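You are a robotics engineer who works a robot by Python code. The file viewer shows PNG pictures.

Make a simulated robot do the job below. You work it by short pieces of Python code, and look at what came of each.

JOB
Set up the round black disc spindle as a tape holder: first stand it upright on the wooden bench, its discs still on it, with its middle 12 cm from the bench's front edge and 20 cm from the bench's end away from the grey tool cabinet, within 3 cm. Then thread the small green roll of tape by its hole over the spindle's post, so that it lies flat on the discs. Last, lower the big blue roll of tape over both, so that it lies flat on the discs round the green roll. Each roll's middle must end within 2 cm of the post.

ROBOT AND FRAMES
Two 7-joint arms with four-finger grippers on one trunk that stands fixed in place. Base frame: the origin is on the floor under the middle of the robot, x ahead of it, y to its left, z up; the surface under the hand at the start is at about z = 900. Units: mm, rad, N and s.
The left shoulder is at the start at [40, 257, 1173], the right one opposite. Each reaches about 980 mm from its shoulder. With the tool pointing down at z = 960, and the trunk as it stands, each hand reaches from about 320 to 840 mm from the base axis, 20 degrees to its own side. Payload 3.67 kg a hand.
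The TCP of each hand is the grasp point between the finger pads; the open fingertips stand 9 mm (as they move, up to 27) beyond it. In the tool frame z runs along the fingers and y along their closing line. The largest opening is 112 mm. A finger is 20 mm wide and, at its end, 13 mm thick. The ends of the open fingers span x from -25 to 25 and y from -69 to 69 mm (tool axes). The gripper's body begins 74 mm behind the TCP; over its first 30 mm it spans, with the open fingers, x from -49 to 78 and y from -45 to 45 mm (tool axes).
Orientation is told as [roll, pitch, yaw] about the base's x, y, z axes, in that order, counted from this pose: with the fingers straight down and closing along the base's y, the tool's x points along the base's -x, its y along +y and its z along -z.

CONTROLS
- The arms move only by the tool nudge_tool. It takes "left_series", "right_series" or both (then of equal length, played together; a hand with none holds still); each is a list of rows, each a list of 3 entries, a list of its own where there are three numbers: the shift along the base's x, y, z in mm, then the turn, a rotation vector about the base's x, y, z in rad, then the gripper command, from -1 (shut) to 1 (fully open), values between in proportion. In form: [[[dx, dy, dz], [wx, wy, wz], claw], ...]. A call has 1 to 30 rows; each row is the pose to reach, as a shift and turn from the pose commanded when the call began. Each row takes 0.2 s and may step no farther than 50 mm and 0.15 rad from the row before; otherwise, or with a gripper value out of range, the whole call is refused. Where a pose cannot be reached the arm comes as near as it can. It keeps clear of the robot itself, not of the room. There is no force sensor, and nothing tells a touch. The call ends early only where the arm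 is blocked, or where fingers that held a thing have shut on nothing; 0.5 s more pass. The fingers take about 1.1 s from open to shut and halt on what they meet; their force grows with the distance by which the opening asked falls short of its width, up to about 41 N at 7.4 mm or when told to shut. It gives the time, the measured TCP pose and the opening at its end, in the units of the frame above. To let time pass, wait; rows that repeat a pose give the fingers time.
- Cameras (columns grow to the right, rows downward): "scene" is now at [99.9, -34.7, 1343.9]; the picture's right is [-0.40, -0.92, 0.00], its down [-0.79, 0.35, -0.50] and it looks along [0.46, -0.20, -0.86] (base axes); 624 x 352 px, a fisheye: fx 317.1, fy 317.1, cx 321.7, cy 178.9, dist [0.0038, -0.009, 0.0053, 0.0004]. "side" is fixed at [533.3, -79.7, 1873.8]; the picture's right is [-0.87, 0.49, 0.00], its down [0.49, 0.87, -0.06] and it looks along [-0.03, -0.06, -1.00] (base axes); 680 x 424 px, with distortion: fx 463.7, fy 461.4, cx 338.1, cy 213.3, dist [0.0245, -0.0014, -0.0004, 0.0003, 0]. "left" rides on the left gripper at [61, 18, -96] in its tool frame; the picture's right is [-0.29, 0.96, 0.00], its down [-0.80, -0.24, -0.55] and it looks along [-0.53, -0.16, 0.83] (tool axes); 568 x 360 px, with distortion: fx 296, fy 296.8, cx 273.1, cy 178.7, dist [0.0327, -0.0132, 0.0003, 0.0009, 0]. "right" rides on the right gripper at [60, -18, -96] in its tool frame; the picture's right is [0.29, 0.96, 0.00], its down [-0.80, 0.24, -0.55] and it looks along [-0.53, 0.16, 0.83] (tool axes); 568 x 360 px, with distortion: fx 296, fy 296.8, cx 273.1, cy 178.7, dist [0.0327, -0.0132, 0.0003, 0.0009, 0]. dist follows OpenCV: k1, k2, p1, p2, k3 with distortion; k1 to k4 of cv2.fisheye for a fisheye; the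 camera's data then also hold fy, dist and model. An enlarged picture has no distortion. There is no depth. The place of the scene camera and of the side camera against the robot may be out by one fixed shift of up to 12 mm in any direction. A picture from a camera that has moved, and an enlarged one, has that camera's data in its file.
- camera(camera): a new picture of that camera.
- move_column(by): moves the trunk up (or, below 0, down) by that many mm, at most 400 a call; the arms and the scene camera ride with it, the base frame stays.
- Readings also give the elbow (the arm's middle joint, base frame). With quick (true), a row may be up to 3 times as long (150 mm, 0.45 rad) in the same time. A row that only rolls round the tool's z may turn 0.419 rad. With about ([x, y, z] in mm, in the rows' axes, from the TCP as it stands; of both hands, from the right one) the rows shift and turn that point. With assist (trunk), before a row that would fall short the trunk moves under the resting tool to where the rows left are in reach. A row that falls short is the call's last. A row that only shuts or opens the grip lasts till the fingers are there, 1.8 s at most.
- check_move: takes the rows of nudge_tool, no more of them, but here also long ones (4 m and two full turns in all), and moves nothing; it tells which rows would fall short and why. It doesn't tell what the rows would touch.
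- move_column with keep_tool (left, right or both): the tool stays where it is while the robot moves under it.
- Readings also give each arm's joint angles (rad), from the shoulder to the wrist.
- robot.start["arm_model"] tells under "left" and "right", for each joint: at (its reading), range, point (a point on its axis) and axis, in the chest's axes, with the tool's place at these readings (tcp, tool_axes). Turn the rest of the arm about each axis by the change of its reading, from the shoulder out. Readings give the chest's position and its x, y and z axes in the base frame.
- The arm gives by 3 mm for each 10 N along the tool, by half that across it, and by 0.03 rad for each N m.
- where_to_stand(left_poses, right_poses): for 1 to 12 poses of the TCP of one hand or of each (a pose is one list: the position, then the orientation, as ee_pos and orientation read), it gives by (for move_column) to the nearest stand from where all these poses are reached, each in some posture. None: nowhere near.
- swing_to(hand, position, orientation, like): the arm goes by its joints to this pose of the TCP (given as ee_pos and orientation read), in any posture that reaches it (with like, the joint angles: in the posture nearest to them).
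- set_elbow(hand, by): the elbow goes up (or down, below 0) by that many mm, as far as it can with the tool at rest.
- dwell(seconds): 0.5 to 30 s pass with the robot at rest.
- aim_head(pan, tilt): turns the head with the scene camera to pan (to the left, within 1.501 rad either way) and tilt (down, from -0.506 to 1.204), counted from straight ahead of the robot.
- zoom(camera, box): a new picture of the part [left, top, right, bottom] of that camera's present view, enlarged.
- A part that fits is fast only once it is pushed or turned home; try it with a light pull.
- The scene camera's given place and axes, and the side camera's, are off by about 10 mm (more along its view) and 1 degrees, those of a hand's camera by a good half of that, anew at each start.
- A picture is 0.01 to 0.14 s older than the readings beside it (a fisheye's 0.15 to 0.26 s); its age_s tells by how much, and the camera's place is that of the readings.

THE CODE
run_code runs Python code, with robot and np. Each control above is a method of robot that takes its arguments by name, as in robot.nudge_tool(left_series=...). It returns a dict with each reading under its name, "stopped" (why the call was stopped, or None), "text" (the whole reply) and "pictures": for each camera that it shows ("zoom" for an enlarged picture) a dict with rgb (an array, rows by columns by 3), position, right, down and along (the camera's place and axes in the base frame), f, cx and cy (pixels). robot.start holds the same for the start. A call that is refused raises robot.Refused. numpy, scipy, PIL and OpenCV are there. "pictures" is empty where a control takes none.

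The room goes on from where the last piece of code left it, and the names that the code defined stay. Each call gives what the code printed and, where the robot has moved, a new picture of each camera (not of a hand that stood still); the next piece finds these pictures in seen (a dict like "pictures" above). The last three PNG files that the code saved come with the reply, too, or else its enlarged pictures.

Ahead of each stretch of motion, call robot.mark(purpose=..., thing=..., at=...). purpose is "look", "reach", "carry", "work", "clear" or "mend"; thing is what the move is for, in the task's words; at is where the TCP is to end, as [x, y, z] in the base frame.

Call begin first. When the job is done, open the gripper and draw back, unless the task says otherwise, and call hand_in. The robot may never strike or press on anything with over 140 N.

Request:
begin()

```text
The code runs in /workdir/runs/start0.
time_s: 0.0
left_ee_pos: [508.3, 17.8, 1226.4]
left_orientation: [0.003, -0.001, 0.0]
left_opening: 112.3
left_joint angles: [1.836, 0.36, -1.222, 1.525, -1.321, 2.011, -1.876]
left_elbow: [362.7, 353.3, 1272.2]
right_ee_pos: [418.9, -392.7, 1194.9]
right_orientation: [0.0, -0.002, -0.001]
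right_opening: 112.1
right_joint angles: [2.293, 1.367, -1.721, 1.979, -1.196, 2.014, -2.454]
right_elbow: [117.5, -595.3, 1238.3]
trunk travel left (down, up): [-294.0, 220.0]
chest position: [4.0, -2.4, 1172.9]
chest axes: [[1.0, 0.0, -0.0041], [0.0, 1.0, 0.0016], [0.0041, -0.0016, 1.0]]
head pan, tilt: [-0.412, 1.037]
at 0 s; pictures: scene, right, left, side
```

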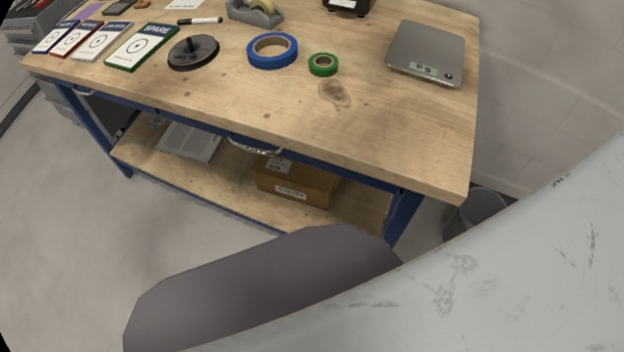

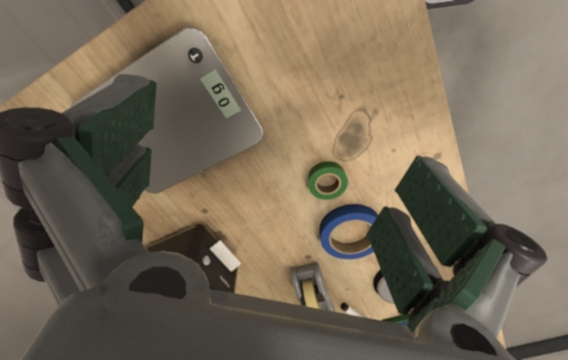

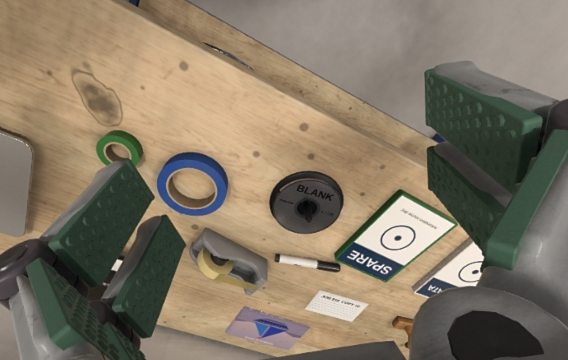

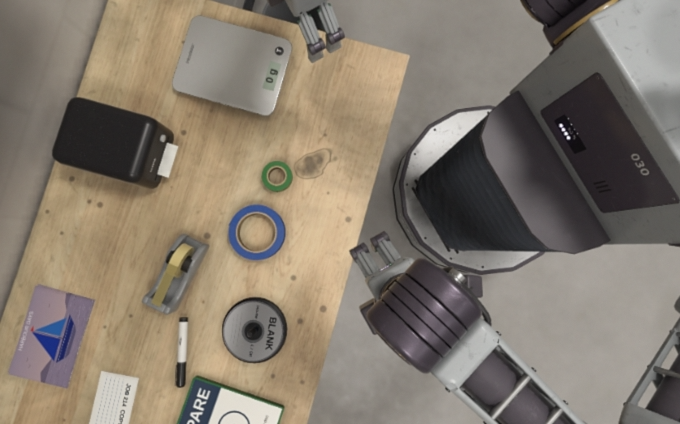

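```python
import numpy as np, cv2, json
from PIL import Image
S=robot.start
print(S.keys())
for k,p in S['pictures'].items():
    print(k,{a:(b if a!='rgb' else b.shape) for a,b in p.items()})
print(S['arm_model'])
z1=robot.zoom(camera='side',box=[200,140,330,380])
print({a:(b if a!='rgb' else b.shape) for a,b in z1['pictures']['zoom'].items()})
z2=robot.zoom(camera='scene',box=[150,10,360,100])
z3=robot.zoom(camera='left',box=[250,150,370,250])
```

```text
dict_keys(['stopped', 'text', 'time_s', 'left_ee_pos', 'left_orientation', 'left_opening', 'left_joint angles', 'left_elbow', 'right_ee_pos', 'right_orientation', 'right_opening', 'right_joint angles', 'right_elbow', 'trunk travel left (down, up)', 'chest position', 'chest axes', 'head pan, tilt', 'pictures', 'arm_model'])
scene {'position': array([  99.9,  -34.7, 1343.9]), 'right': array([-4.003e-01, -9.164e-01,  2.000e-04]), 'down': array([-0.791 ,  0.3454, -0.5049]), 'along': array([ 0.4626, -0.2022, -0.8632]), 'f': 317.1, 'cx': 321.7, 'cy': 178.9, 'fy': 317.1, 'dist': array([ 0.0038, -0.009 ,  0.0053,  0.0004]), 'model': 'fisheye', 'age_s': 0.199, 'rgb': (352, 624, 3)}
right {'position': array([ 360.6, -411.9, 1289. ]), 'right': array([-2.878e-01,  9.577e-01,  7.000e-04]), 'down': array([0.7978, 0.2393, 0.5535]), 'along': array([ 0.5298,  0.1599, -0.8329]), 'f': 296.0, 'cx': 273.1, 'cy': 178.7, 'fy': 296.8, 'dist': array([ 0.0327, -0.0132,  0.0003,  0.0009,  0.    ]), 'model': 'radial', 'age_s': 0.022, 'rgb': (360, 568, 3)}
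left {'position': array([ 447.8,   36. , 1324.1]), 'right': array([2.868e-01, 9.580e-01, 9.000e-04]), 'down': array([ 0.7978, -0.2394,  0.5535]), 'along': array([ 0.5304, -0.158 , -0.8329]), 'f': 296.0, 'cx': 273.1, 'cy': 178.7, 'fy': 296.8, 'dist': array([ 0.0327, -0.0132,  0.0003,  0.0009,  0.    ]), 'model': 'radial', 'age_s': 0.037, 'rgb': (360, 568, 3)}
side {'position': array([ 533.3,  -79.7, 1873.8]), 'right': array([-0.8728,  0.488 ,  0.    ]), 'down': array([ 0.487 ,  0.871 , -0.0641]), 'along': array([-0.0313, -0.056 , -0.9979]), 'f': 463.7, 'cx': 338.1, 'cy': 213.3, 'fy': 461.4, 'dist': array([ 0.0245, -0.0014, -0.0004,  0.0003,  0.    ]), 'model': 'radial', 'age_s': 0.026, 'rgb': (424, 680, 3)}
{'left': {'at': [1.83644, 0.35971, -1.22208, 1.52524, -1.32121, 2.01079, -1.87553], 'range': [[-1.15192, 2.96706], [-0.40143, 2.56563], [-2.56563, 2.56563], [0.03491, 2.51327], [-2.86234, 2.86234], [-2.00713, 2.00713], [-3.00197, 3.00197]], 'point': [[35.2, 183.0, 0.8], [35.2, 258.4, 0.6], [130.3, 295.6, 26.9], [359.6, 353.9, 101.7], [422.7, 256.3, 164.1], [495.7, 22.1, 280.8], [496.1, 22.0, 225.8]], 'axis': [[0.0, -1.0, 0.0016], [-0.2666, 0.0016, 0.9638], [-0.9021, -0.3524, -0.2489], [0.3664, -0.3212, -0.8732], [-0.2685, 0.8621, -0.4298], [0.9538, 0.3005, 0.0068], [-0.0078, 0.002, 1.0]], 'slides': [False, False, False, False, False, False, False], 'tcp': [497.4, 21.7, 59.3], 'tool_axes': [[-1.0, -0.0004, -0.0078], [-0.0004, 1.0, -0.002], [0.0078, -0.002, -1.0]]}, 'right': {'at': [2.29336, 1.36659, -1.72072, 1.97938, -1.19503, 2.01411, -2.45393], 'range': [[-1.15192, 2.96706], [-0.40143, 2.56563], [-2.56563, 2.56563], [0.03491, 2.51327], [-2.86234, 2.86234], [-2.00713, 2.00713], [-3.00197, 3.00197]], 'point': [[35.2, -179.2, 1.4], [35.2, -254.6, 1.5], [51.1, -357.9, 15.9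], [115.0, -592.2, 66.6], [218.9, -545.3, 132.9], [407.7, -389.5, 250.7], [408.2, -389.5, 195.7]], 'axis': [[0.0, -1.0, 0.0016], [0.6645, -0.0012, -0.7473], [0.1515, -0.979, 0.1363], [-0.5477, 0.0317, 0.8361], [0.6949, 0.5737, 0.4335], [-0.6344, 0.773, -0.0059], [0.0077, -0.0013, -1.0]], 'slides': [False, False, False, False, False, False, False], 'tcp': [409.5, -389.8, 29.2], 'tool_axes': [[-1.0, 0.0004, -0.0077], [0.0004, 1.0, -0.0013], [0.0077, -0.0013, -1.0]]}}
{'position': array([ 533.3,  -79.7, 1873.8]), 'right': array([-0.8728,  0.488 ,  0.    ]), 'down': array([ 0.487 ,  0.871 , -0.0641]), 'along': array([-0.0313, -0.056 , -0.9979]), 'f': 815.8, 'cx': 468.3, 'cy': 129.3, 'age_s': 0.026, 'rgb': (423, 680, 3)}
at 0 s; pictures: 002_zoom.png, 003_zoom.png, 004_zoom.png
```

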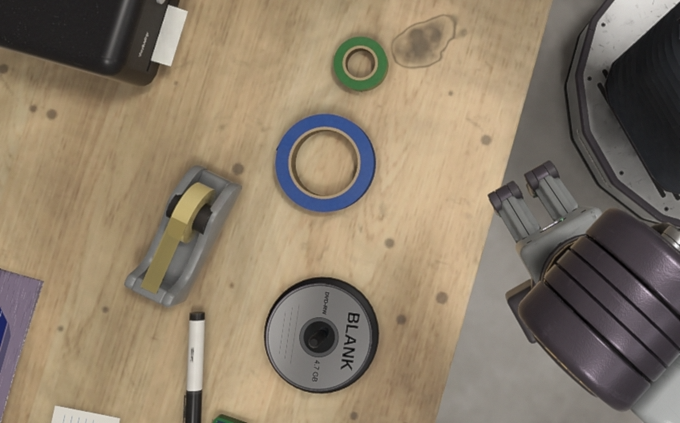

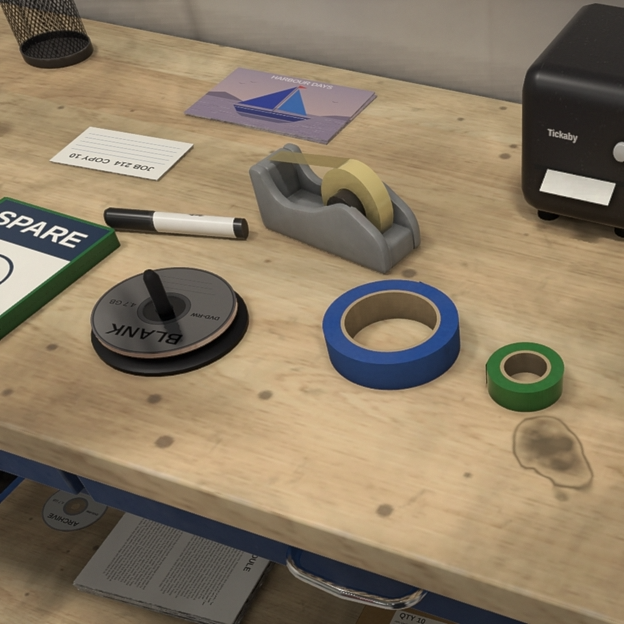

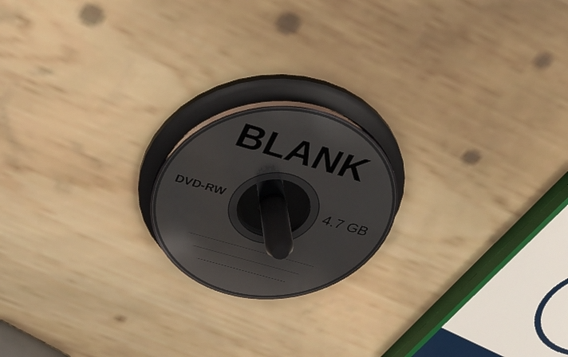

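```python
def ray(p,u,v):
    f=p['f'];fy=p.get('fy',f)
    K=np.array([[f,0,p['cx']],[0,fy,p['cy']],[0,0,1.]])
    pt=np.array([[[u,v]]],float)
    if p.get('model')=='fisheye':
        n=cv2.fisheye.undistortPoints(pt,K,np.array(p['dist'],float))[0,0]
    elif p.get('dist') is not None:
        n=cv2.undistortPoints(pt,K,np.array(p['dist'],float))[0,0]
    else:
        n=np.array([(u-p['cx'])/f,(v-p['cy'])/fy])
    d=n[0]*np.array(p['right'])+n[1]*np.array(p['down'])+np.array(p['along'])
    return np.array(p['position'],float),d/np.linalg.norm(d)
def atz(p,u,v,z):
    o,d=ray(p,u,v);return o+d*(z-o[2])/d[2]
def proj(p,X):
    X=np.atleast_2d(np.array(X,float))
    R=np.array([p['right'],p['down'],p['along']],float)
    c=(X-np.array(p['position']))@R.T
    f=p['f'];fy=p.get('fy',f)
    K=np.array([[f,0,p['cx']],[0,fy,p['cy']],[0,0,1.]])
    if p.get('model')=='fisheye':
        return cv2.fisheye.projectPoints(c[:,None,:],np.zeros(3),np.zeros(3),K,np.array(p['dist'],float))[0][:,0]
    d=np.array(p['dist'],float) if p.get('dist') is not None else np.zeros(5)
    return cv2.projectPoints(c,np.zeros(3),np.zeros(3),K,d)[0][:,0]
def tri(rs):
    A=np.zeros((3,3));b=np.zeros(3)
    for o,d in rs:
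        M=np.eye(3)-np.outer(d,d);A+=M;b+=M@o
    X=np.linalg.solve(A,b)
    return X,[round(float(np.linalg.norm(np.cross(X-o,d))),1) for o,d in rs]
def Z(cam,box):
    return robot.zoom(camera=cam,box=box)['pictures']['zoom']
def save(im,name,s=1):
    im=im['rgb'] if isinstance(im,dict) else im
    I=Image.fromarray(np.asarray(im).astype(np.uint8))
    if s!=1:I=I.resize((int(I.width*s),int(I.height*s)),Image.LANCZOS)
    I.save(name)
np.set_printoptions(precision=2,suppress=True)
P0=S['pictures']
za=Z('scene',[160,20,230,80]); save(za,'a.png',1.5)
zb=Z('side',[205,285,305,375]); save(zb,'b.png',1.5)
zc=Z('scene',[0,0,140,130]); save(zc,'c.png')
for q in (za,zb,zc): print({a:(b if a!='rgb' else b.shape) for a,b in q.items()})
```

```text
{'position': array([  99.9,  -34.7, 1343.9]), 'right': array([-0.4 , -0.92,  0.  ]), 'down': array([-0.79,  0.35, -0.5 ]), 'along': array([ 0.46, -0.2 , -0.86]), 'f': 2006.7, 'cx': 1241.5, 'cy': 1255.0, 'age_s': 0.199, 'rgb': (624, 624, 3)}
{'position': array([ 533.3,  -79.7, 1873.8]), 'right': array([-0.87,  0.49,  0.  ]), 'down': array([ 0.49,  0.87, -0.06]), 'along': array([-0.03, -0.06, -1.  ]), 'f': 2178.8, 'cx': 729.4, 'cy': -338.1, 'age_s': 0.026, 'rgb': (423, 680, 3)}
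{'position': array([  99.9,  -34.7, 1343.9]), 'right': array([-0.4 , -0.92,  0.  ]), 'down': array([-0.79,  0.35, -0.5 ]), 'along': array([ 0.46, -0.2 , -0.86]), 'f': 316.9, 'cx': 679.3, 'cy': 679.3, 'age_s': 0.199, 'rgb': (624, 624, 3)}
at 0 s; pictures: a.png, b.png, c.png
```

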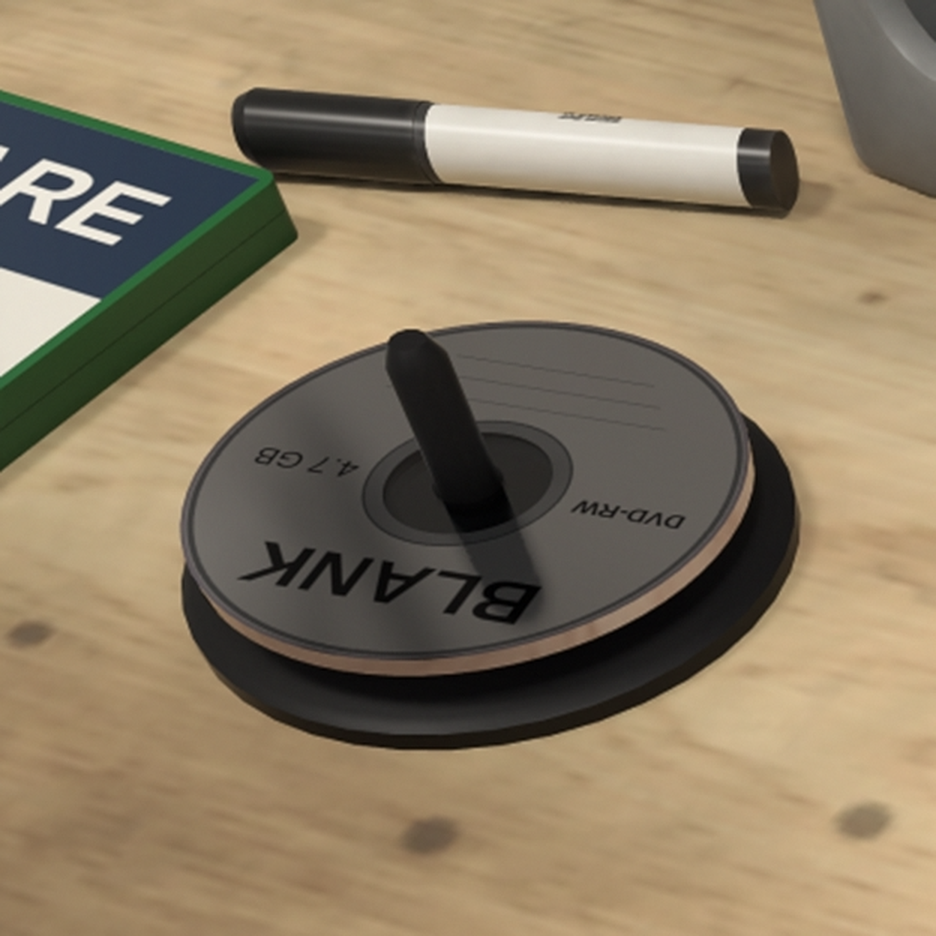

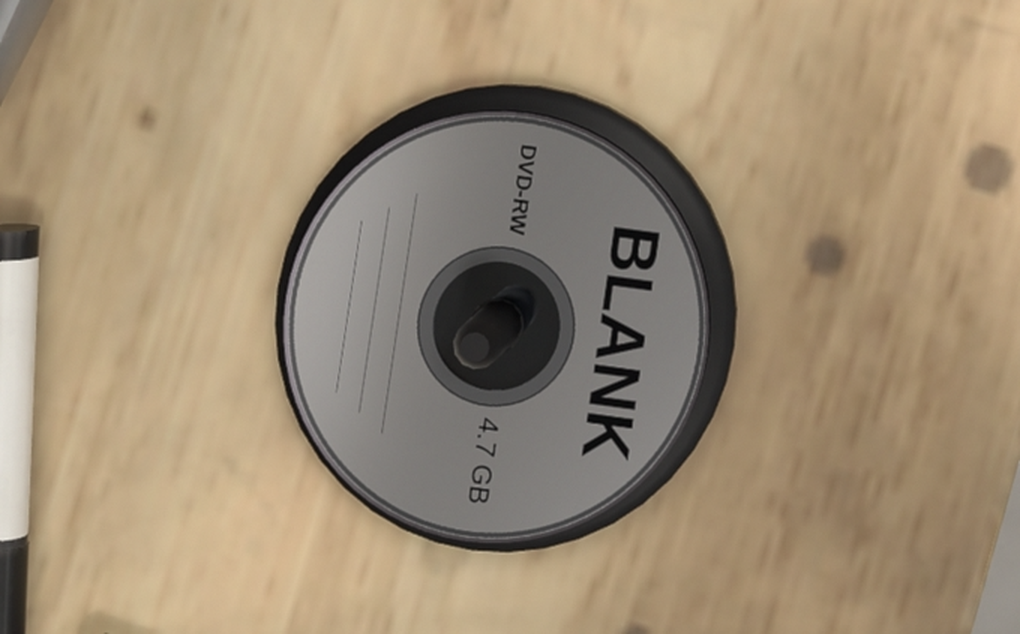

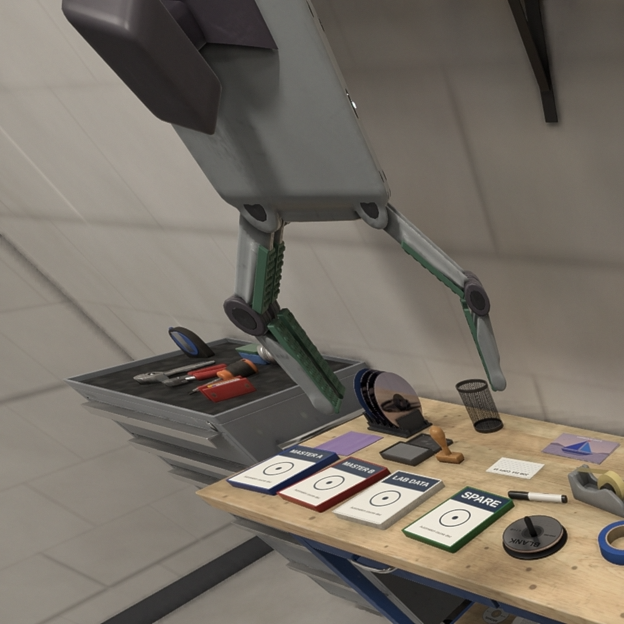

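```python
zs=Z('side',[230,20,430,280]); save(zs,'a.png',2)
zr=Z('right',[290,90,400,270]); save(zr,'b.png',2)
zl=Z('left',[60,50,360,250]); save(zl,'c.png',2)
for q in (zs,zr,zl): print({a:(b if a!='rgb' else b.shape) for a,b in q.items()})
```

```text
{'position': array([ 533.3,  -79.7, 1873.8]), 'right': array([-0.87,  0.49,  0.  ]), 'down': array([ 0.49,  0.87, -0.06]), 'along': array([-0.03, -0.06, -1.  ]), 'f': 754.1, 'cx': 353.1, 'cy': 314.3, 'age_s': 0.026, 'rgb': (423, 680, 3)}
{'position': array([ 360.6, -411.9, 1289. ]), 'right': array([-0.29,  0.96,  0.  ]), 'down': array([0.8 , 0.24, 0.55]), 'along': array([ 0.53,  0.16, -0.83]), 'f': 591.4, 'cx': 141.2, 'cy': 176.0, 'age_s': 0.022, 'rgb': (357, 568, 3)}
{'position': array([ 447.8,   36. , 1324.1]), 'right': array([0.29, 0.96, 0.  ]), 'down': array([ 0.8 , -0.24,  0.55]), 'along': array([ 0.53, -0.16, -0.83]), 'f': 533.1, 'cx': 395.7, 'cy': 229.6, 'age_s': 0.037, 'rgb': (357, 568, 3)}
at 0 s; pictures: a.png, b.png, c.png
```

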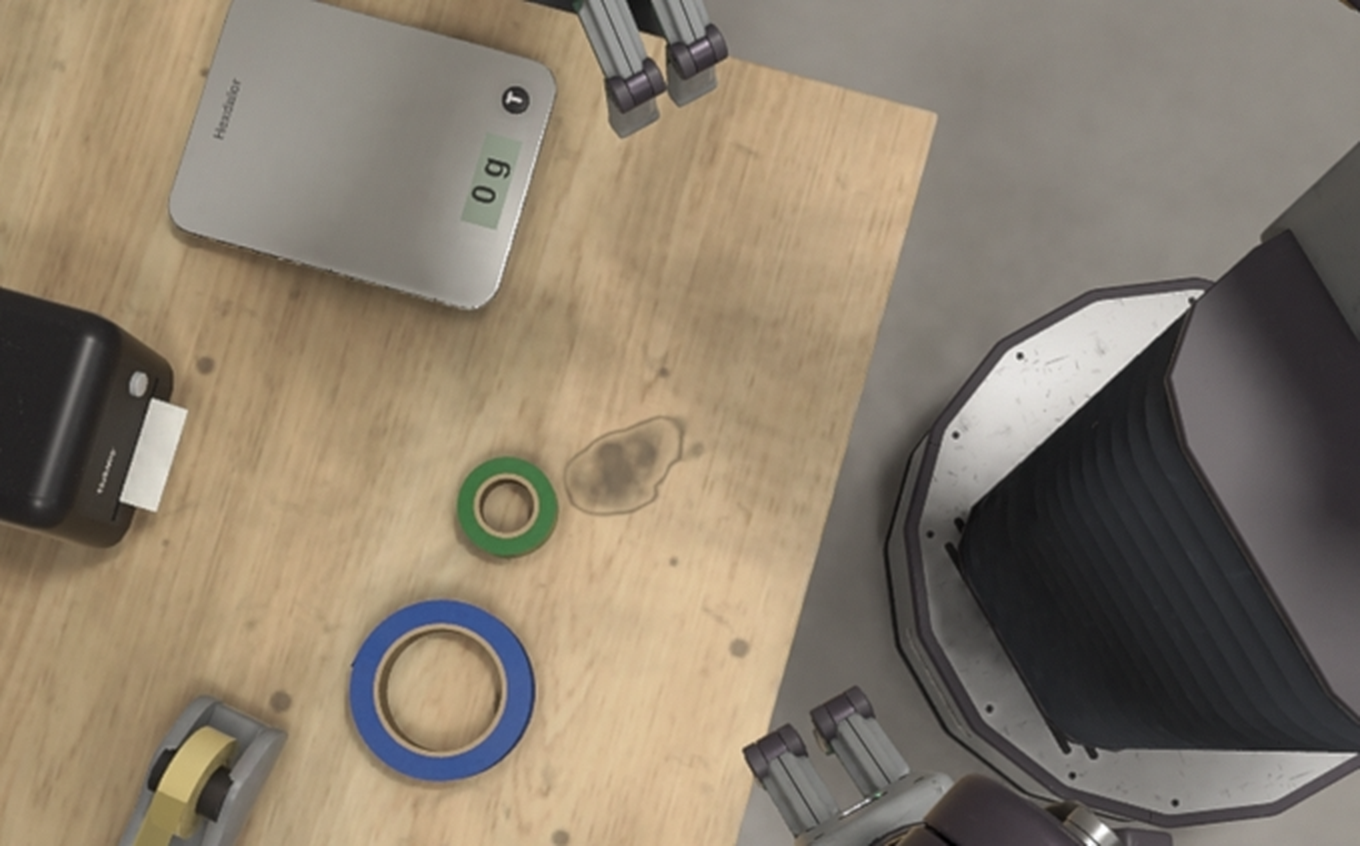

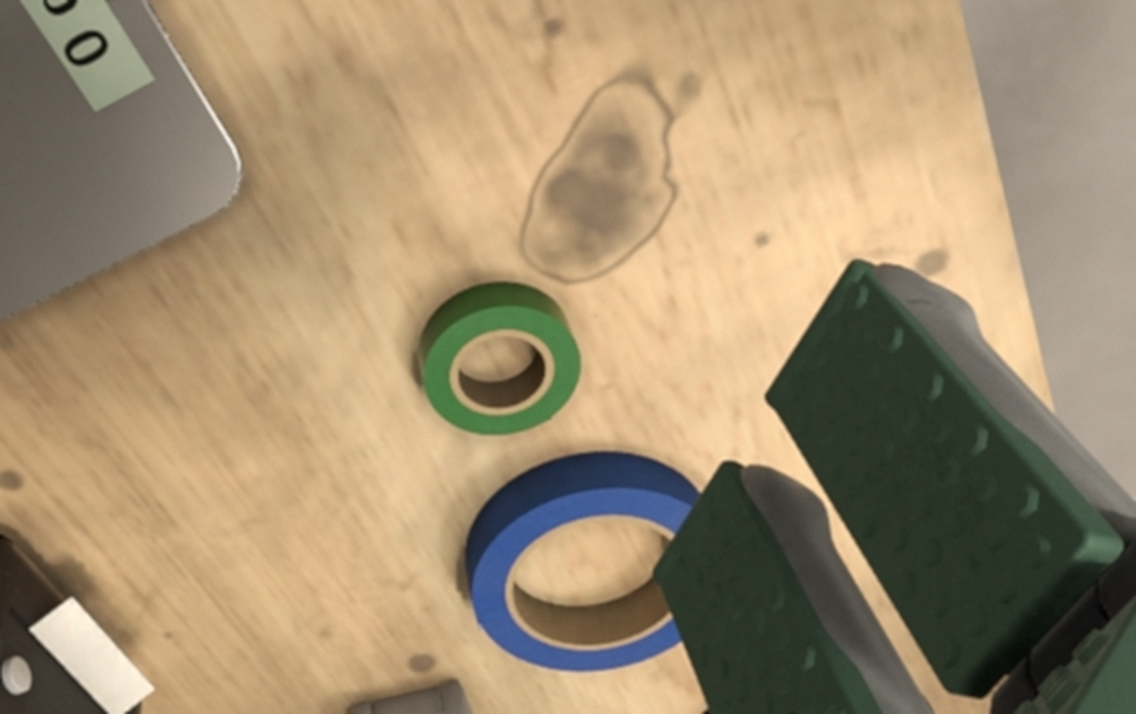

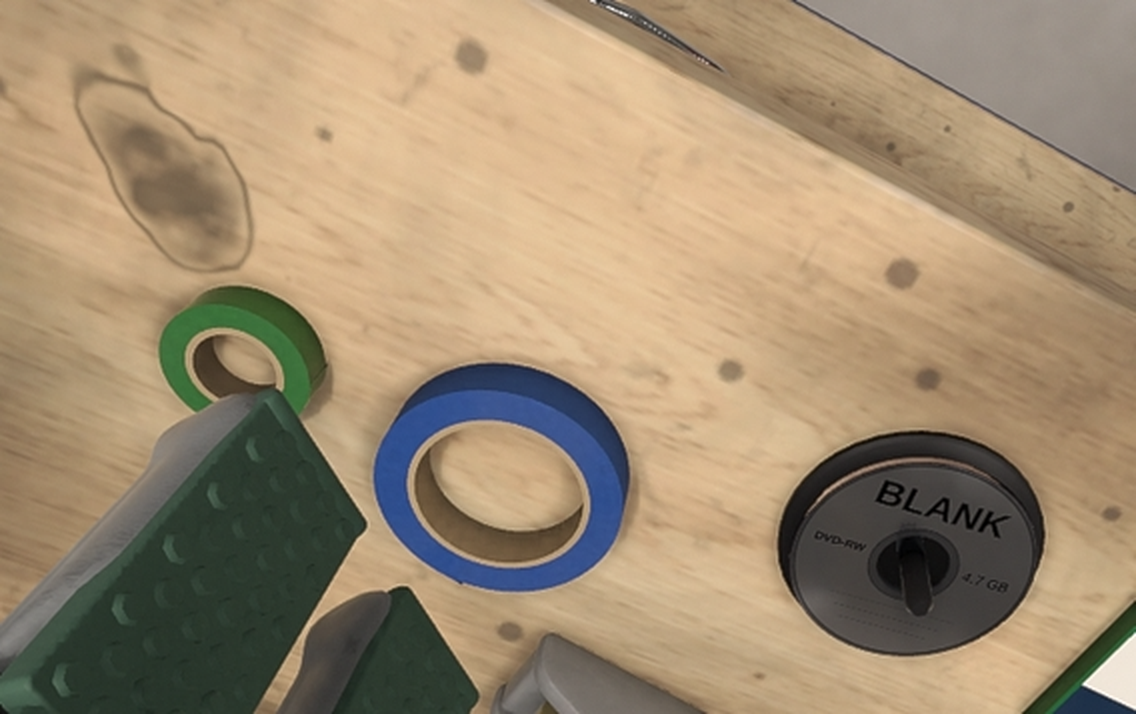

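```python
Z1=z1['pictures']['zoom'];Z2=z2['pictures']['zoom'];Z3=z3['pictures']['zoom']
def blob(p,u,v,r=7):
    g=cv2.GaussianBlur(p['rgb'].astype(np.float32)[...,0],(0,0),0.8)
    for it in range(3):
        u0,v0=int(round(u)),int(round(v))
        x0,x1,y0,y1=max(u0-r,0),min(u0+r+1,g.shape[1]),max(v0-r,0),min(v0+r+1,g.shape[0])
        w=g[y0:y1,x0:x1]
        bg=np.percentile(w,75);mn=w.min()
        m=np.clip(bg-w-0.4*(bg-mn),0,0.3*(bg-mn))
        yy,xx=np.mgrid[y0:y1,x0:x1]
        u,v=(m*xx).sum()/m.sum(),(m*yy).sum()/m.sum()
    return u,v
h=lambda u,v,s=2:((u+.5)/s-.5,(v+.5)/s-.5)
raw={
'K1':[('side',zs,h(739,648)),('left',zl,h(471,57)),('scene',Z2,(385,511))],
'K2':[('side',zs,h(673,562)),('right',zr,h(762,239)),('left',zl,h(324,134)),('scene',Z2,(467,475))],
'K3':[('side',zs,h(697,450)),('right',zr,h(690,86)),('left',zl,h(125,56))],
'K4':[('side',zs,h(663,372)),('right',zr,h(553,27))],
'K5':[('side',zs,h(280,701)),('right',zr,h(421,663)),('left',zl,h(510,631))],
'K6':[('side',Z1,(389,243)),('left',zl,h(730,370)),('scene',Z2,(265,395))],
'K7':[('side',Z1,(441,297)),('left',zl,h(902,273)),('scene',Z2,(164,441))],
'K8':[('side',Z1,(399,320)),('left',zl,h(928,379)),('scene',za,h(430,835,1.5))],
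'K9':[('side',Z1,(354,415)),('left',zl,h(1112,513)),('scene',Z2,(52,317))],
'K10':[('side',zs,h(205,365)),('right',zr,h(10,480))],
}
OBS=[]
KP={}
for k,l in raw.items():
    rs=[]
    for c,p,(u,v) in l:
        r=25 if p is za else (5 if k in('K2','K3','K4') else 11)
        uu,vv=blob(p,u,v,r)
        if np.hypot(uu-u,vv-v)>3: print('far',k,c,u,v,uu,vv); uu,vv=u,v
        OBS.append((k,c,p,uu,vv)); rs.append(ray(p,uu,vv))
    X,e=tri(rs);KP[k]=X
    print(k,X,e,[ (o+d*(900-o[2])/d[2])[:2].round(0) for o,d in rs])
zk=Z('scene',[420,160,500,230]); save(zk,'a.png')
zk2=Z('side',[370,25,440,90]); save(zk2,'b.png')
zk3=Z('scene',[240,20,350,90]); save(zk3,'c.png',2)
```

```text
K1 [ 497.39 -105.36  909.73] [10.2, 6.9, 7.8] [array([ 490., -114.]), array([ 506., -109.]), array([505., -99.])]
K2 [ 509.33 -177.67  900.74] [10.7, 3.7, 6.4, 8.6] [array([ 500., -183.]), array([ 509., -182.]), array([ 516., -178.]), array([ 513., -170.])]
K3 [ 460.43 -237.1   902.93] [9.2, 1.4, 8.0] [array([ 451., -240.]), array([ 463., -236.]), array([ 468., -235.])]
K4 [ 449.73 -293.07  919.01] [3.2, 3.2] [array([ 445., -296.]), array([ 457., -289.])]
far K5 side 139.75 350.25 131.97693433475726 362.6596902795729
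far K5 right 210.25 331.25 215.97226737275184 348.9429801115366
far K5 left 254.75 315.25 263.4241663558368 323.5963467837184
K5 [ 769.11 -222.28  899.56] [6.8, 6.4, 9.8] [array([ 766., -228.]), array([ 760., -223.]), array([ 780., -220.])]
K6 [651.81 -54.44 913.27] [8.7, 4.3, 7.6] [array([650., -62.]), array([663., -57.]), array([666., -47.])]
K7 [628.31  29.53 915.9 ] [7.6, 4.3, 8.7] [array([628.,  24.]), array([640.,  28.]), array([645.,  41.])]
K8 [680.53  28.59 915.52] [7.4, 3.4, 8.2] [array([681.,  23.]), array([693.,  27.]), array([699.,  39.])]
far K9 scene 52 317 37.28617853079265 300.813513437456
K9 [770.13  89.7  939.69] [5.1, 7.3, 4.5] [array([784.,  93.]), array([794.,  98.]), array([845., 104.])]
far K10 side 102.25 182.25 100.1693259402689 184.4780152551546
K10 [ 699.88 -435.22  909.94] [6.9, 6.9] [array([ 705., -446.]), array([ 704., -430.])]
at 0 s; pictures: a.png, b.png, c.png
```

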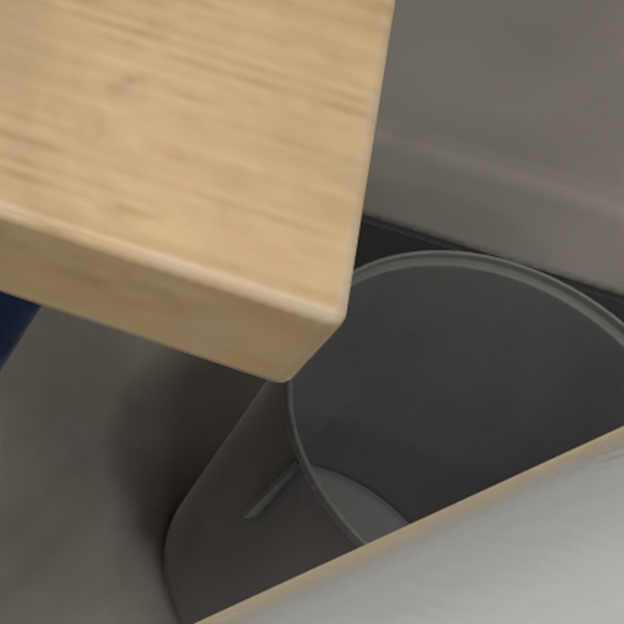

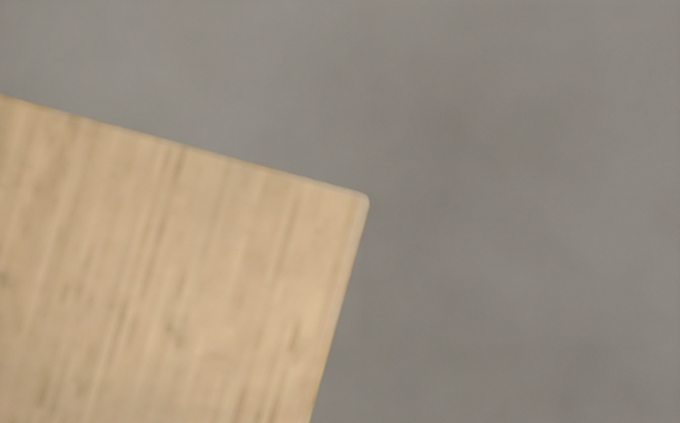

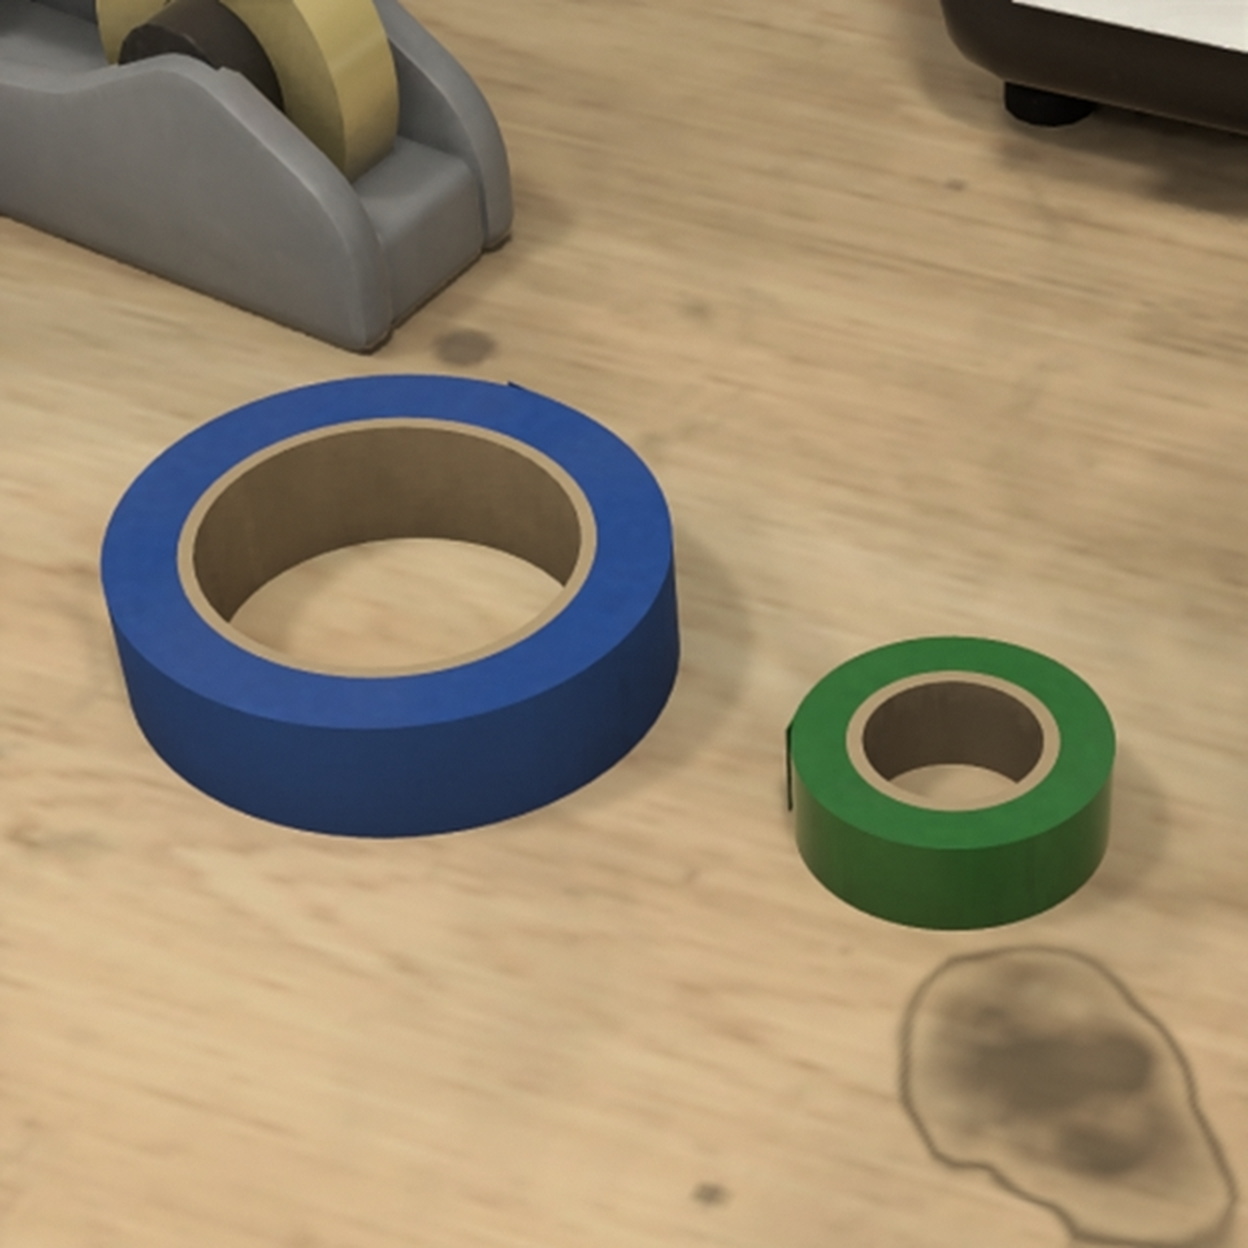

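```python
from scipy.optimize import least_squares
from scipy.spatial.transform import Rotation as Rot
OBS=[o for o in OBS if not(o[0]=='K9' and o[1]=='scene')]
OBS.append(('K5','scene',zk3,*h(465,346)))
OBS.append(('K2','scene',zk3,*h(709,1193)))
OBS.append(('K11','scene',zk3,*h(955,184)))
OBS.append(('K11','side',zs,*h(166,543)))
OBS.append(('K11','right',zr,*h(168,635)))
OBS.append(('K12','scene',za,*h(874,298,1.5)))
OBS.append(('K12','side',zb,*h(147,119,1.5)))
OBS.append(('K12','left',zl,*h(759,676)))
OBS.append(('K9','scene',za,*h(30,633,1.5)))
OBS.append(('C','scene',zk,345,318))
OBS.append(('C','side',zk2,370,196))
OBS.append(('tip','scene',za,*h(407,340,1.5)))
OBS.append(('tip','side',zb,*h(475,346,1.5)))
OBS.append(('tip','left',Z3,279.5,249))
CAMS=['scene','side','left','right']
CAL={c:np.zeros(6) for c in CAMS}
def cor(p,c,cal=None):
    v=(cal or CAL)[c]
    R=np.array([p['right'],p['down'],p['along']],float).T
    U,_,Vt=np.linalg.svd(R);R=U@Vt
    R2=R@Rot.from_rotvec(v[3:]).as_matrix()
    q=dict(p);q['position']=np.array(p['position'])+R@v[:3]
    q['right'],q['down'],q['along']=R2.T
    return q
SIG={'scene':(9,.012),'side':(9,.012),'left':(3.5,.007),'right':(3.5,.007)}
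def BA(extra=None,verbose=True):
    global CAL,KP,ZB
    names=sorted({o[0] for o in OBS})
    X0=[]
    for n in names:
        rs=[ray(cor(o[2],o[1]),o[3],o[4]) for o in OBS if o[0]==n]
        X0.append(tri(rs)[0])
    # normalised obs
    pre=[]
    for n,c,p,u,v in OBS:
        o,d=ray(p,u,v);R=np.array([p['right'],p['down'],p['along']],float).T
        dc=np.linalg.solve(R,d);U,_,Vt=np.linalg.svd(R)
        pre.append((names.index(n),CAMS.index(c),o,U@Vt,dc/np.linalg.norm(dc)))
    def res(x):
        cal=x[:24].reshape(4,6);zb_=x[24];X=x[25:].reshape(-1,3)
        Rs=[Rot.from_rotvec(c[3:]).as_matrix() for c in cal]
        r=[]
        for i,ci,o,R,dc in pre:
            v=Rs[ci].T@(R.T@(X[i]-o)-cal[ci][:3]);L=np.linalg.norm(v)
            r+=list((v/L-dc)*L/0.7)
        for ci,c in enumerate(CAMS): r+=list(cal[ci][:3]/SIG[c][0])+list(cal[ci][3:]/SIG[c][1])
        for i,n in enumerate(names):
            if n[0] in 'KC': r.append((X[i][2]-zb_)/(0.3 if n[0]=='K' else 1.5))
        r.append((zb_-900)/15)
        if extra: r+=extra(dict(zip(names,X)),dict(zip(CAMS,cal)),zb_)
        return np.array(r)
    x0=np.r_[np.concatenate([CAL[c] for c in CAMS]),900,np.ravel(X0)]
    s=least_squares(res,x0,x_scale='jac')
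    cov=np.linalg.inv(s.jac.T@s.jac);sd=np.sqrt(np.diag(cov))
    CAL={c:s.x[6*i:6*i+6] for i,c in enumerate(CAMS)};ZB=s.x[24]
    KP=dict(zip(names,s.x[25:].reshape(-1,3)))
    e=np.linalg.norm(s.fun[:3*len(OBS)].reshape(-1,3),axis=1)*0.7
    if verbose:
        for c in CAMS: print(c,CAL[c][:3],np.degrees(CAL[c][3:]))
        print('bench z',ZB,sd[24])
        for i,n in enumerate(names): print(n,KP[n],sd[25+3*i:28+3*i])
        print('rms',np.sqrt((e**2).mean()),[(o[0],o[1],round(x,1)) for o,x in zip(OBS,e) if x>1.2])
BA()
```

```text
scene [ 5.47  5.19 25.79] [ 0.87 -0.24 -0.62]
side [-11.83  13.39  11.17] [-0.09  0.28 -0.36]
left [ 1.94 -1.48  1.9 ] [0.38 0.21 0.3 ]
right [-0.3   1.26 -9.1 ] [-0.45 -0.11 -0.02]
bench z 894.5268661504389 4.901822350707503
C [ 218.61 -348.99  894.38] [3.32 3.68 5.08]
K1 [ 503.93 -104.35  894.54] [3.01 2.89 4.91]
K10 [ 718.1  -432.2   894.51] [4.53 4.06 4.9 ]
K11 [ 794.13 -341.52  894.51] [5.06 3.65 4.91]
K12 [847.65 -98.48 894.53] [5.44 3.34 4.91]
K2 [ 514.03 -173.47  894.48] [3.06 2.88 4.9 ]
K3 [ 465.84 -230.63  894.56] [2.93 2.95 4.9 ]
K4 [ 460.25 -285.38  894.54] [2.93 3.05 4.91]
K5 [ 777.41 -215.91  894.52] [4.83 3.22 4.92]
K6 [662.25 -52.63 894.53] [3.92 3.13 4.91]
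K7 [639.44  32.7  894.54] [3.81 3.47 4.91]
K8 [692.75  32.01 894.54] [4.19 3.53 4.91]
K9 [793.91 102.09 894.54] [5.1  4.1  4.91]
tip [781.67   2.   944.67] [4.85 3.46 4.59]
rms 0.27562317238208484 []
at 0 s; pictures: none, as the robot has not moved
```

```python
from scipy.ndimage import map_coordinates
def circ(c,r,n=90,a0=0,a1=2*np.pi):
    a=np.linspace(a0,a1,n,endpoint=False)
    return np.c_[c[0]+r*np.cos(a),c[1]+r*np.sin(a),np.full(n,c[2])]
def fitc(pts):
    pts=np.array(pts)[:,:2]
    A=np.c_[2*pts,np.ones(len(pts))];b=(pts**2).sum(1)
    s=np.linalg.lstsq(A,b,rcond=None)[0]
    r=np.sqrt(s[2]+s[0]**2+s[1]**2)
    return s[:2],r,np.std(np.linalg.norm(pts-s[:2],axis=1)-r)
def cz(p,c,px,z,s=2): 
    q=cor(p,c);return fitc([atz(q,*h(u,v,s),z) for u,v in px])
bo=[(101,565),(400,374),(673,540),(380,728),(200,690),(600,655),(200,424),(600,425)]
bi=[(193,555),(400,427),(581,535),(380,666),(232,622),(565,585)]
bb=[(390,837),(200,788),(600,770),(135,712),(678,672)]
go=[(791,742),(953,636),(1116,742),(953,848)]
gi=[(863,740),(953,681),(1044,740),(953,797)]
gb=[(953,930),(800,850),(1106,850),(850,904),(1050,906)]
for H in (22,25,28,31,34):
    print(H,'blue',cz(zk3,'scene',bo,ZB+H),cz(zk3,'scene',bi,ZB+H))
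print('bottom',cz(zk3,'scene',bb,ZB))
for H in (16,19,22,25):
    print(H,'green',cz(zk3,'scene',go,ZB+H),cz(zk3,'scene',gi,ZB+H))
print('bottom',cz(zk3,'scene',gb,ZB))
do=[(182,525),(530,321),(754,455),(400,660),(300,385),(650,585),(250,622),(680,358)]
ds=[(283,326),(709,326),(497,111),(497,540)]
for H in (8,11,14,17,20):
    print(H,'disc',cz(za,'scene',do,ZB+H,1.5),cz(zb,'side',ds,ZB+H,1.5))
print('base',cz(za,'scene',[(430,749),(183,610),(800,530),(250,700),(700,665)],ZB,1.5))
```

```text
22 blue (array([ 685.54, -171.12]), np.float64(56.76033615522808), np.float64(0.44897578932488647)) (array([ 685.29, -171.32]), np.float64(38.44952652028173), np.float64(0.25617306260622213))
25 blue (array([ 681.22, -170.16]), np.float64(56.33727044203774), np.float64(0.44562932812705197)) (array([ 680.97, -170.36]), np.float64(38.1629412485719), np.float64(0.25426366518586613))
28 blue (array([ 676.9 , -169.21]), np.float64(55.91420472883955), np.float64(0.44228286692928137)) (array([ 676.64, -169.41]), np.float64(37.876355976861966), np.float64(0.2523542677654814))
31 blue (array([ 672.57, -168.26]), np.float64(55.49113901564748), np.float64(0.43893640573148435)) (array([ 672.32, -168.45]), np.float64(37.589770705153036), np.float64(0.2504448703451097))
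34 blue (array([ 668.25, -167.3 ]), np.float64(55.068073302452625), np.float64(0.43558994453364963)) (array([ 668. , -167.5]), np.float64(37.30318543345289), np.float64(0.24853547292475978))
bottom (array([ 681.21, -170.25]), np.float64(56.37036188771645), np.float64(0.3557175033267028))
16 green (array([ 593.25, -255.03]), np.float64(31.389853007266765), np.float64(0.040924114438729814)) (array([ 593.54, -255.15]), np.float64(17.343796061562365), np.float64(0.17248646037562168))
19 green (array([ 589.67, -253.48]), np.float64(31.159323847840675), np.float64(0.04062356503191857)) (array([ 589.96, -253.6 ]), np.float64(17.216422074604708), np.float64(0.17121970838680753))
22 green (array([ 586.09, -251.92]), np.float64(30.92879468840422), np.float64(0.04032301562511899)) (array([ 586.37, -252.04]), np.float64(17.089048087653804), np.float64(0.1699529563980561))
25 green (array([ 582.51, -250.36]), np.float64(30.698265528978023), np.float64(0.04002246621827106)) (array([ 582.79, -250.48]), np.float64(16.96167410069715), np.float64(0.16868620440928153))
bottom (array([ 589.62, -253.36]), np.float64(31.053810388415492), np.float64(0.14984172749373362))
8 disc (array([797.79,   2.71]), np.float64(61.29140745936991), np.float64(0.9052660635093945)) (array([784.33,   2.89]), np.float64(61.366405165098364), np.float64(0.17893200082891914))
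11 disc (array([792.81,   2.38]), np.float64(60.84992536693421), np.float64(0.8987454308062388)) (array([783.59,   2.65]), np.float64(61.174489486890366), np.float64(0.1783724136052703))
14 disc (array([787.82,   2.05]), np.float64(60.40844327448687), np.float64(0.8922247981024639)) (array([782.86,   2.41]), np.float64(60.982573808689246), np.float64(0.17781282638161525))
17 disc (array([782.83,   1.72]), np.float64(59.966961182050774), np.float64(0.885704165398141)) (array([782.13,   2.17]), np.float64(60.790658130488616), np.float64(0.17725323915797772))
20 disc (array([777.85,   1.39]), np.float64(59.525479089619054), np.float64(0.8791835326940292)) (array([781.39,   1.93]), np.float64(60.59874245228329), np.float64(0.1766936519343578))
base (array([784.07,   2.26]), np.float64(67.27886541853641), np.float64(0.6067974429634305))
at 0 s; pictures: none, as the robot has not moved
```

```python
f1=Z('right',[355,145,505,325]); save(f1,'a.png',2)
f2=Z('right',[50,65,190,245]); save(f2,'b.png',2)
f3=Z('side',[335,220,415,290]); save(f3,'c.png',1.5)
def Rrpy(o): return Rot.from_euler('xyz',o).as_matrix()@np.diag([-1.,1,-1])
def rpy(R): return Rot.from_matrix(R@np.diag([-1.,1,-1])).as_euler('xyz')
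p0=np.array(S['right_ee_pos']);R0=Rrpy(S['right_orientation'])
for yaw,lean in ((0,0),(0,20),(19,15),(19,20),(19,25),(35,20)):
    R=Rrpy([0,-np.radians(lean),np.radians(yaw)])
    tcp=np.array([782,2,920])-R@np.array([17,0,26])
    r=robot.check_move(right_series=[[list(tcp+[0,0,100]-p0),list(Rot.from_matrix(R@R0.T).as_rotvec()),0],[list(tcp-p0),list(Rot.from_matrix(R@R0.T).as_rotvec()),0]])
    print(yaw,lean,tcp,r['text'])
```

```text
0 0 [799.   2. 946.] right hand would fall short: row 1, 2 (row 1: the arm is stretched; short by 66.0 mm and 0.0 rad; no clear posture reaches the last pose from here; it does with the tool turned by [0.0, -0.524, 0.0] rad about the base axes; with assist the robot looks for a place from which the rows are in reach)
0 20 [789.08   2.   950.25] every row is in reach
19 15 [791.16   5.16 949.51] every row is in reach
19 20 [788.7    4.31 950.25] every row is in reach
19 25 [786.18   3.44 950.75] every row is in reach
35 20 [787.8    6.06 950.25] right hand would fall short: row 1, 2 (row 1: joint 7 at its end (1 is at the shoulder); short by 26.0 mm and 0.035 rad; another posture of the arm reaches the last pose; with assist the robot looks for a place from which the rows are in reach)
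at 0 s; pictures: scene, side, a.png, b.png, c.png
```

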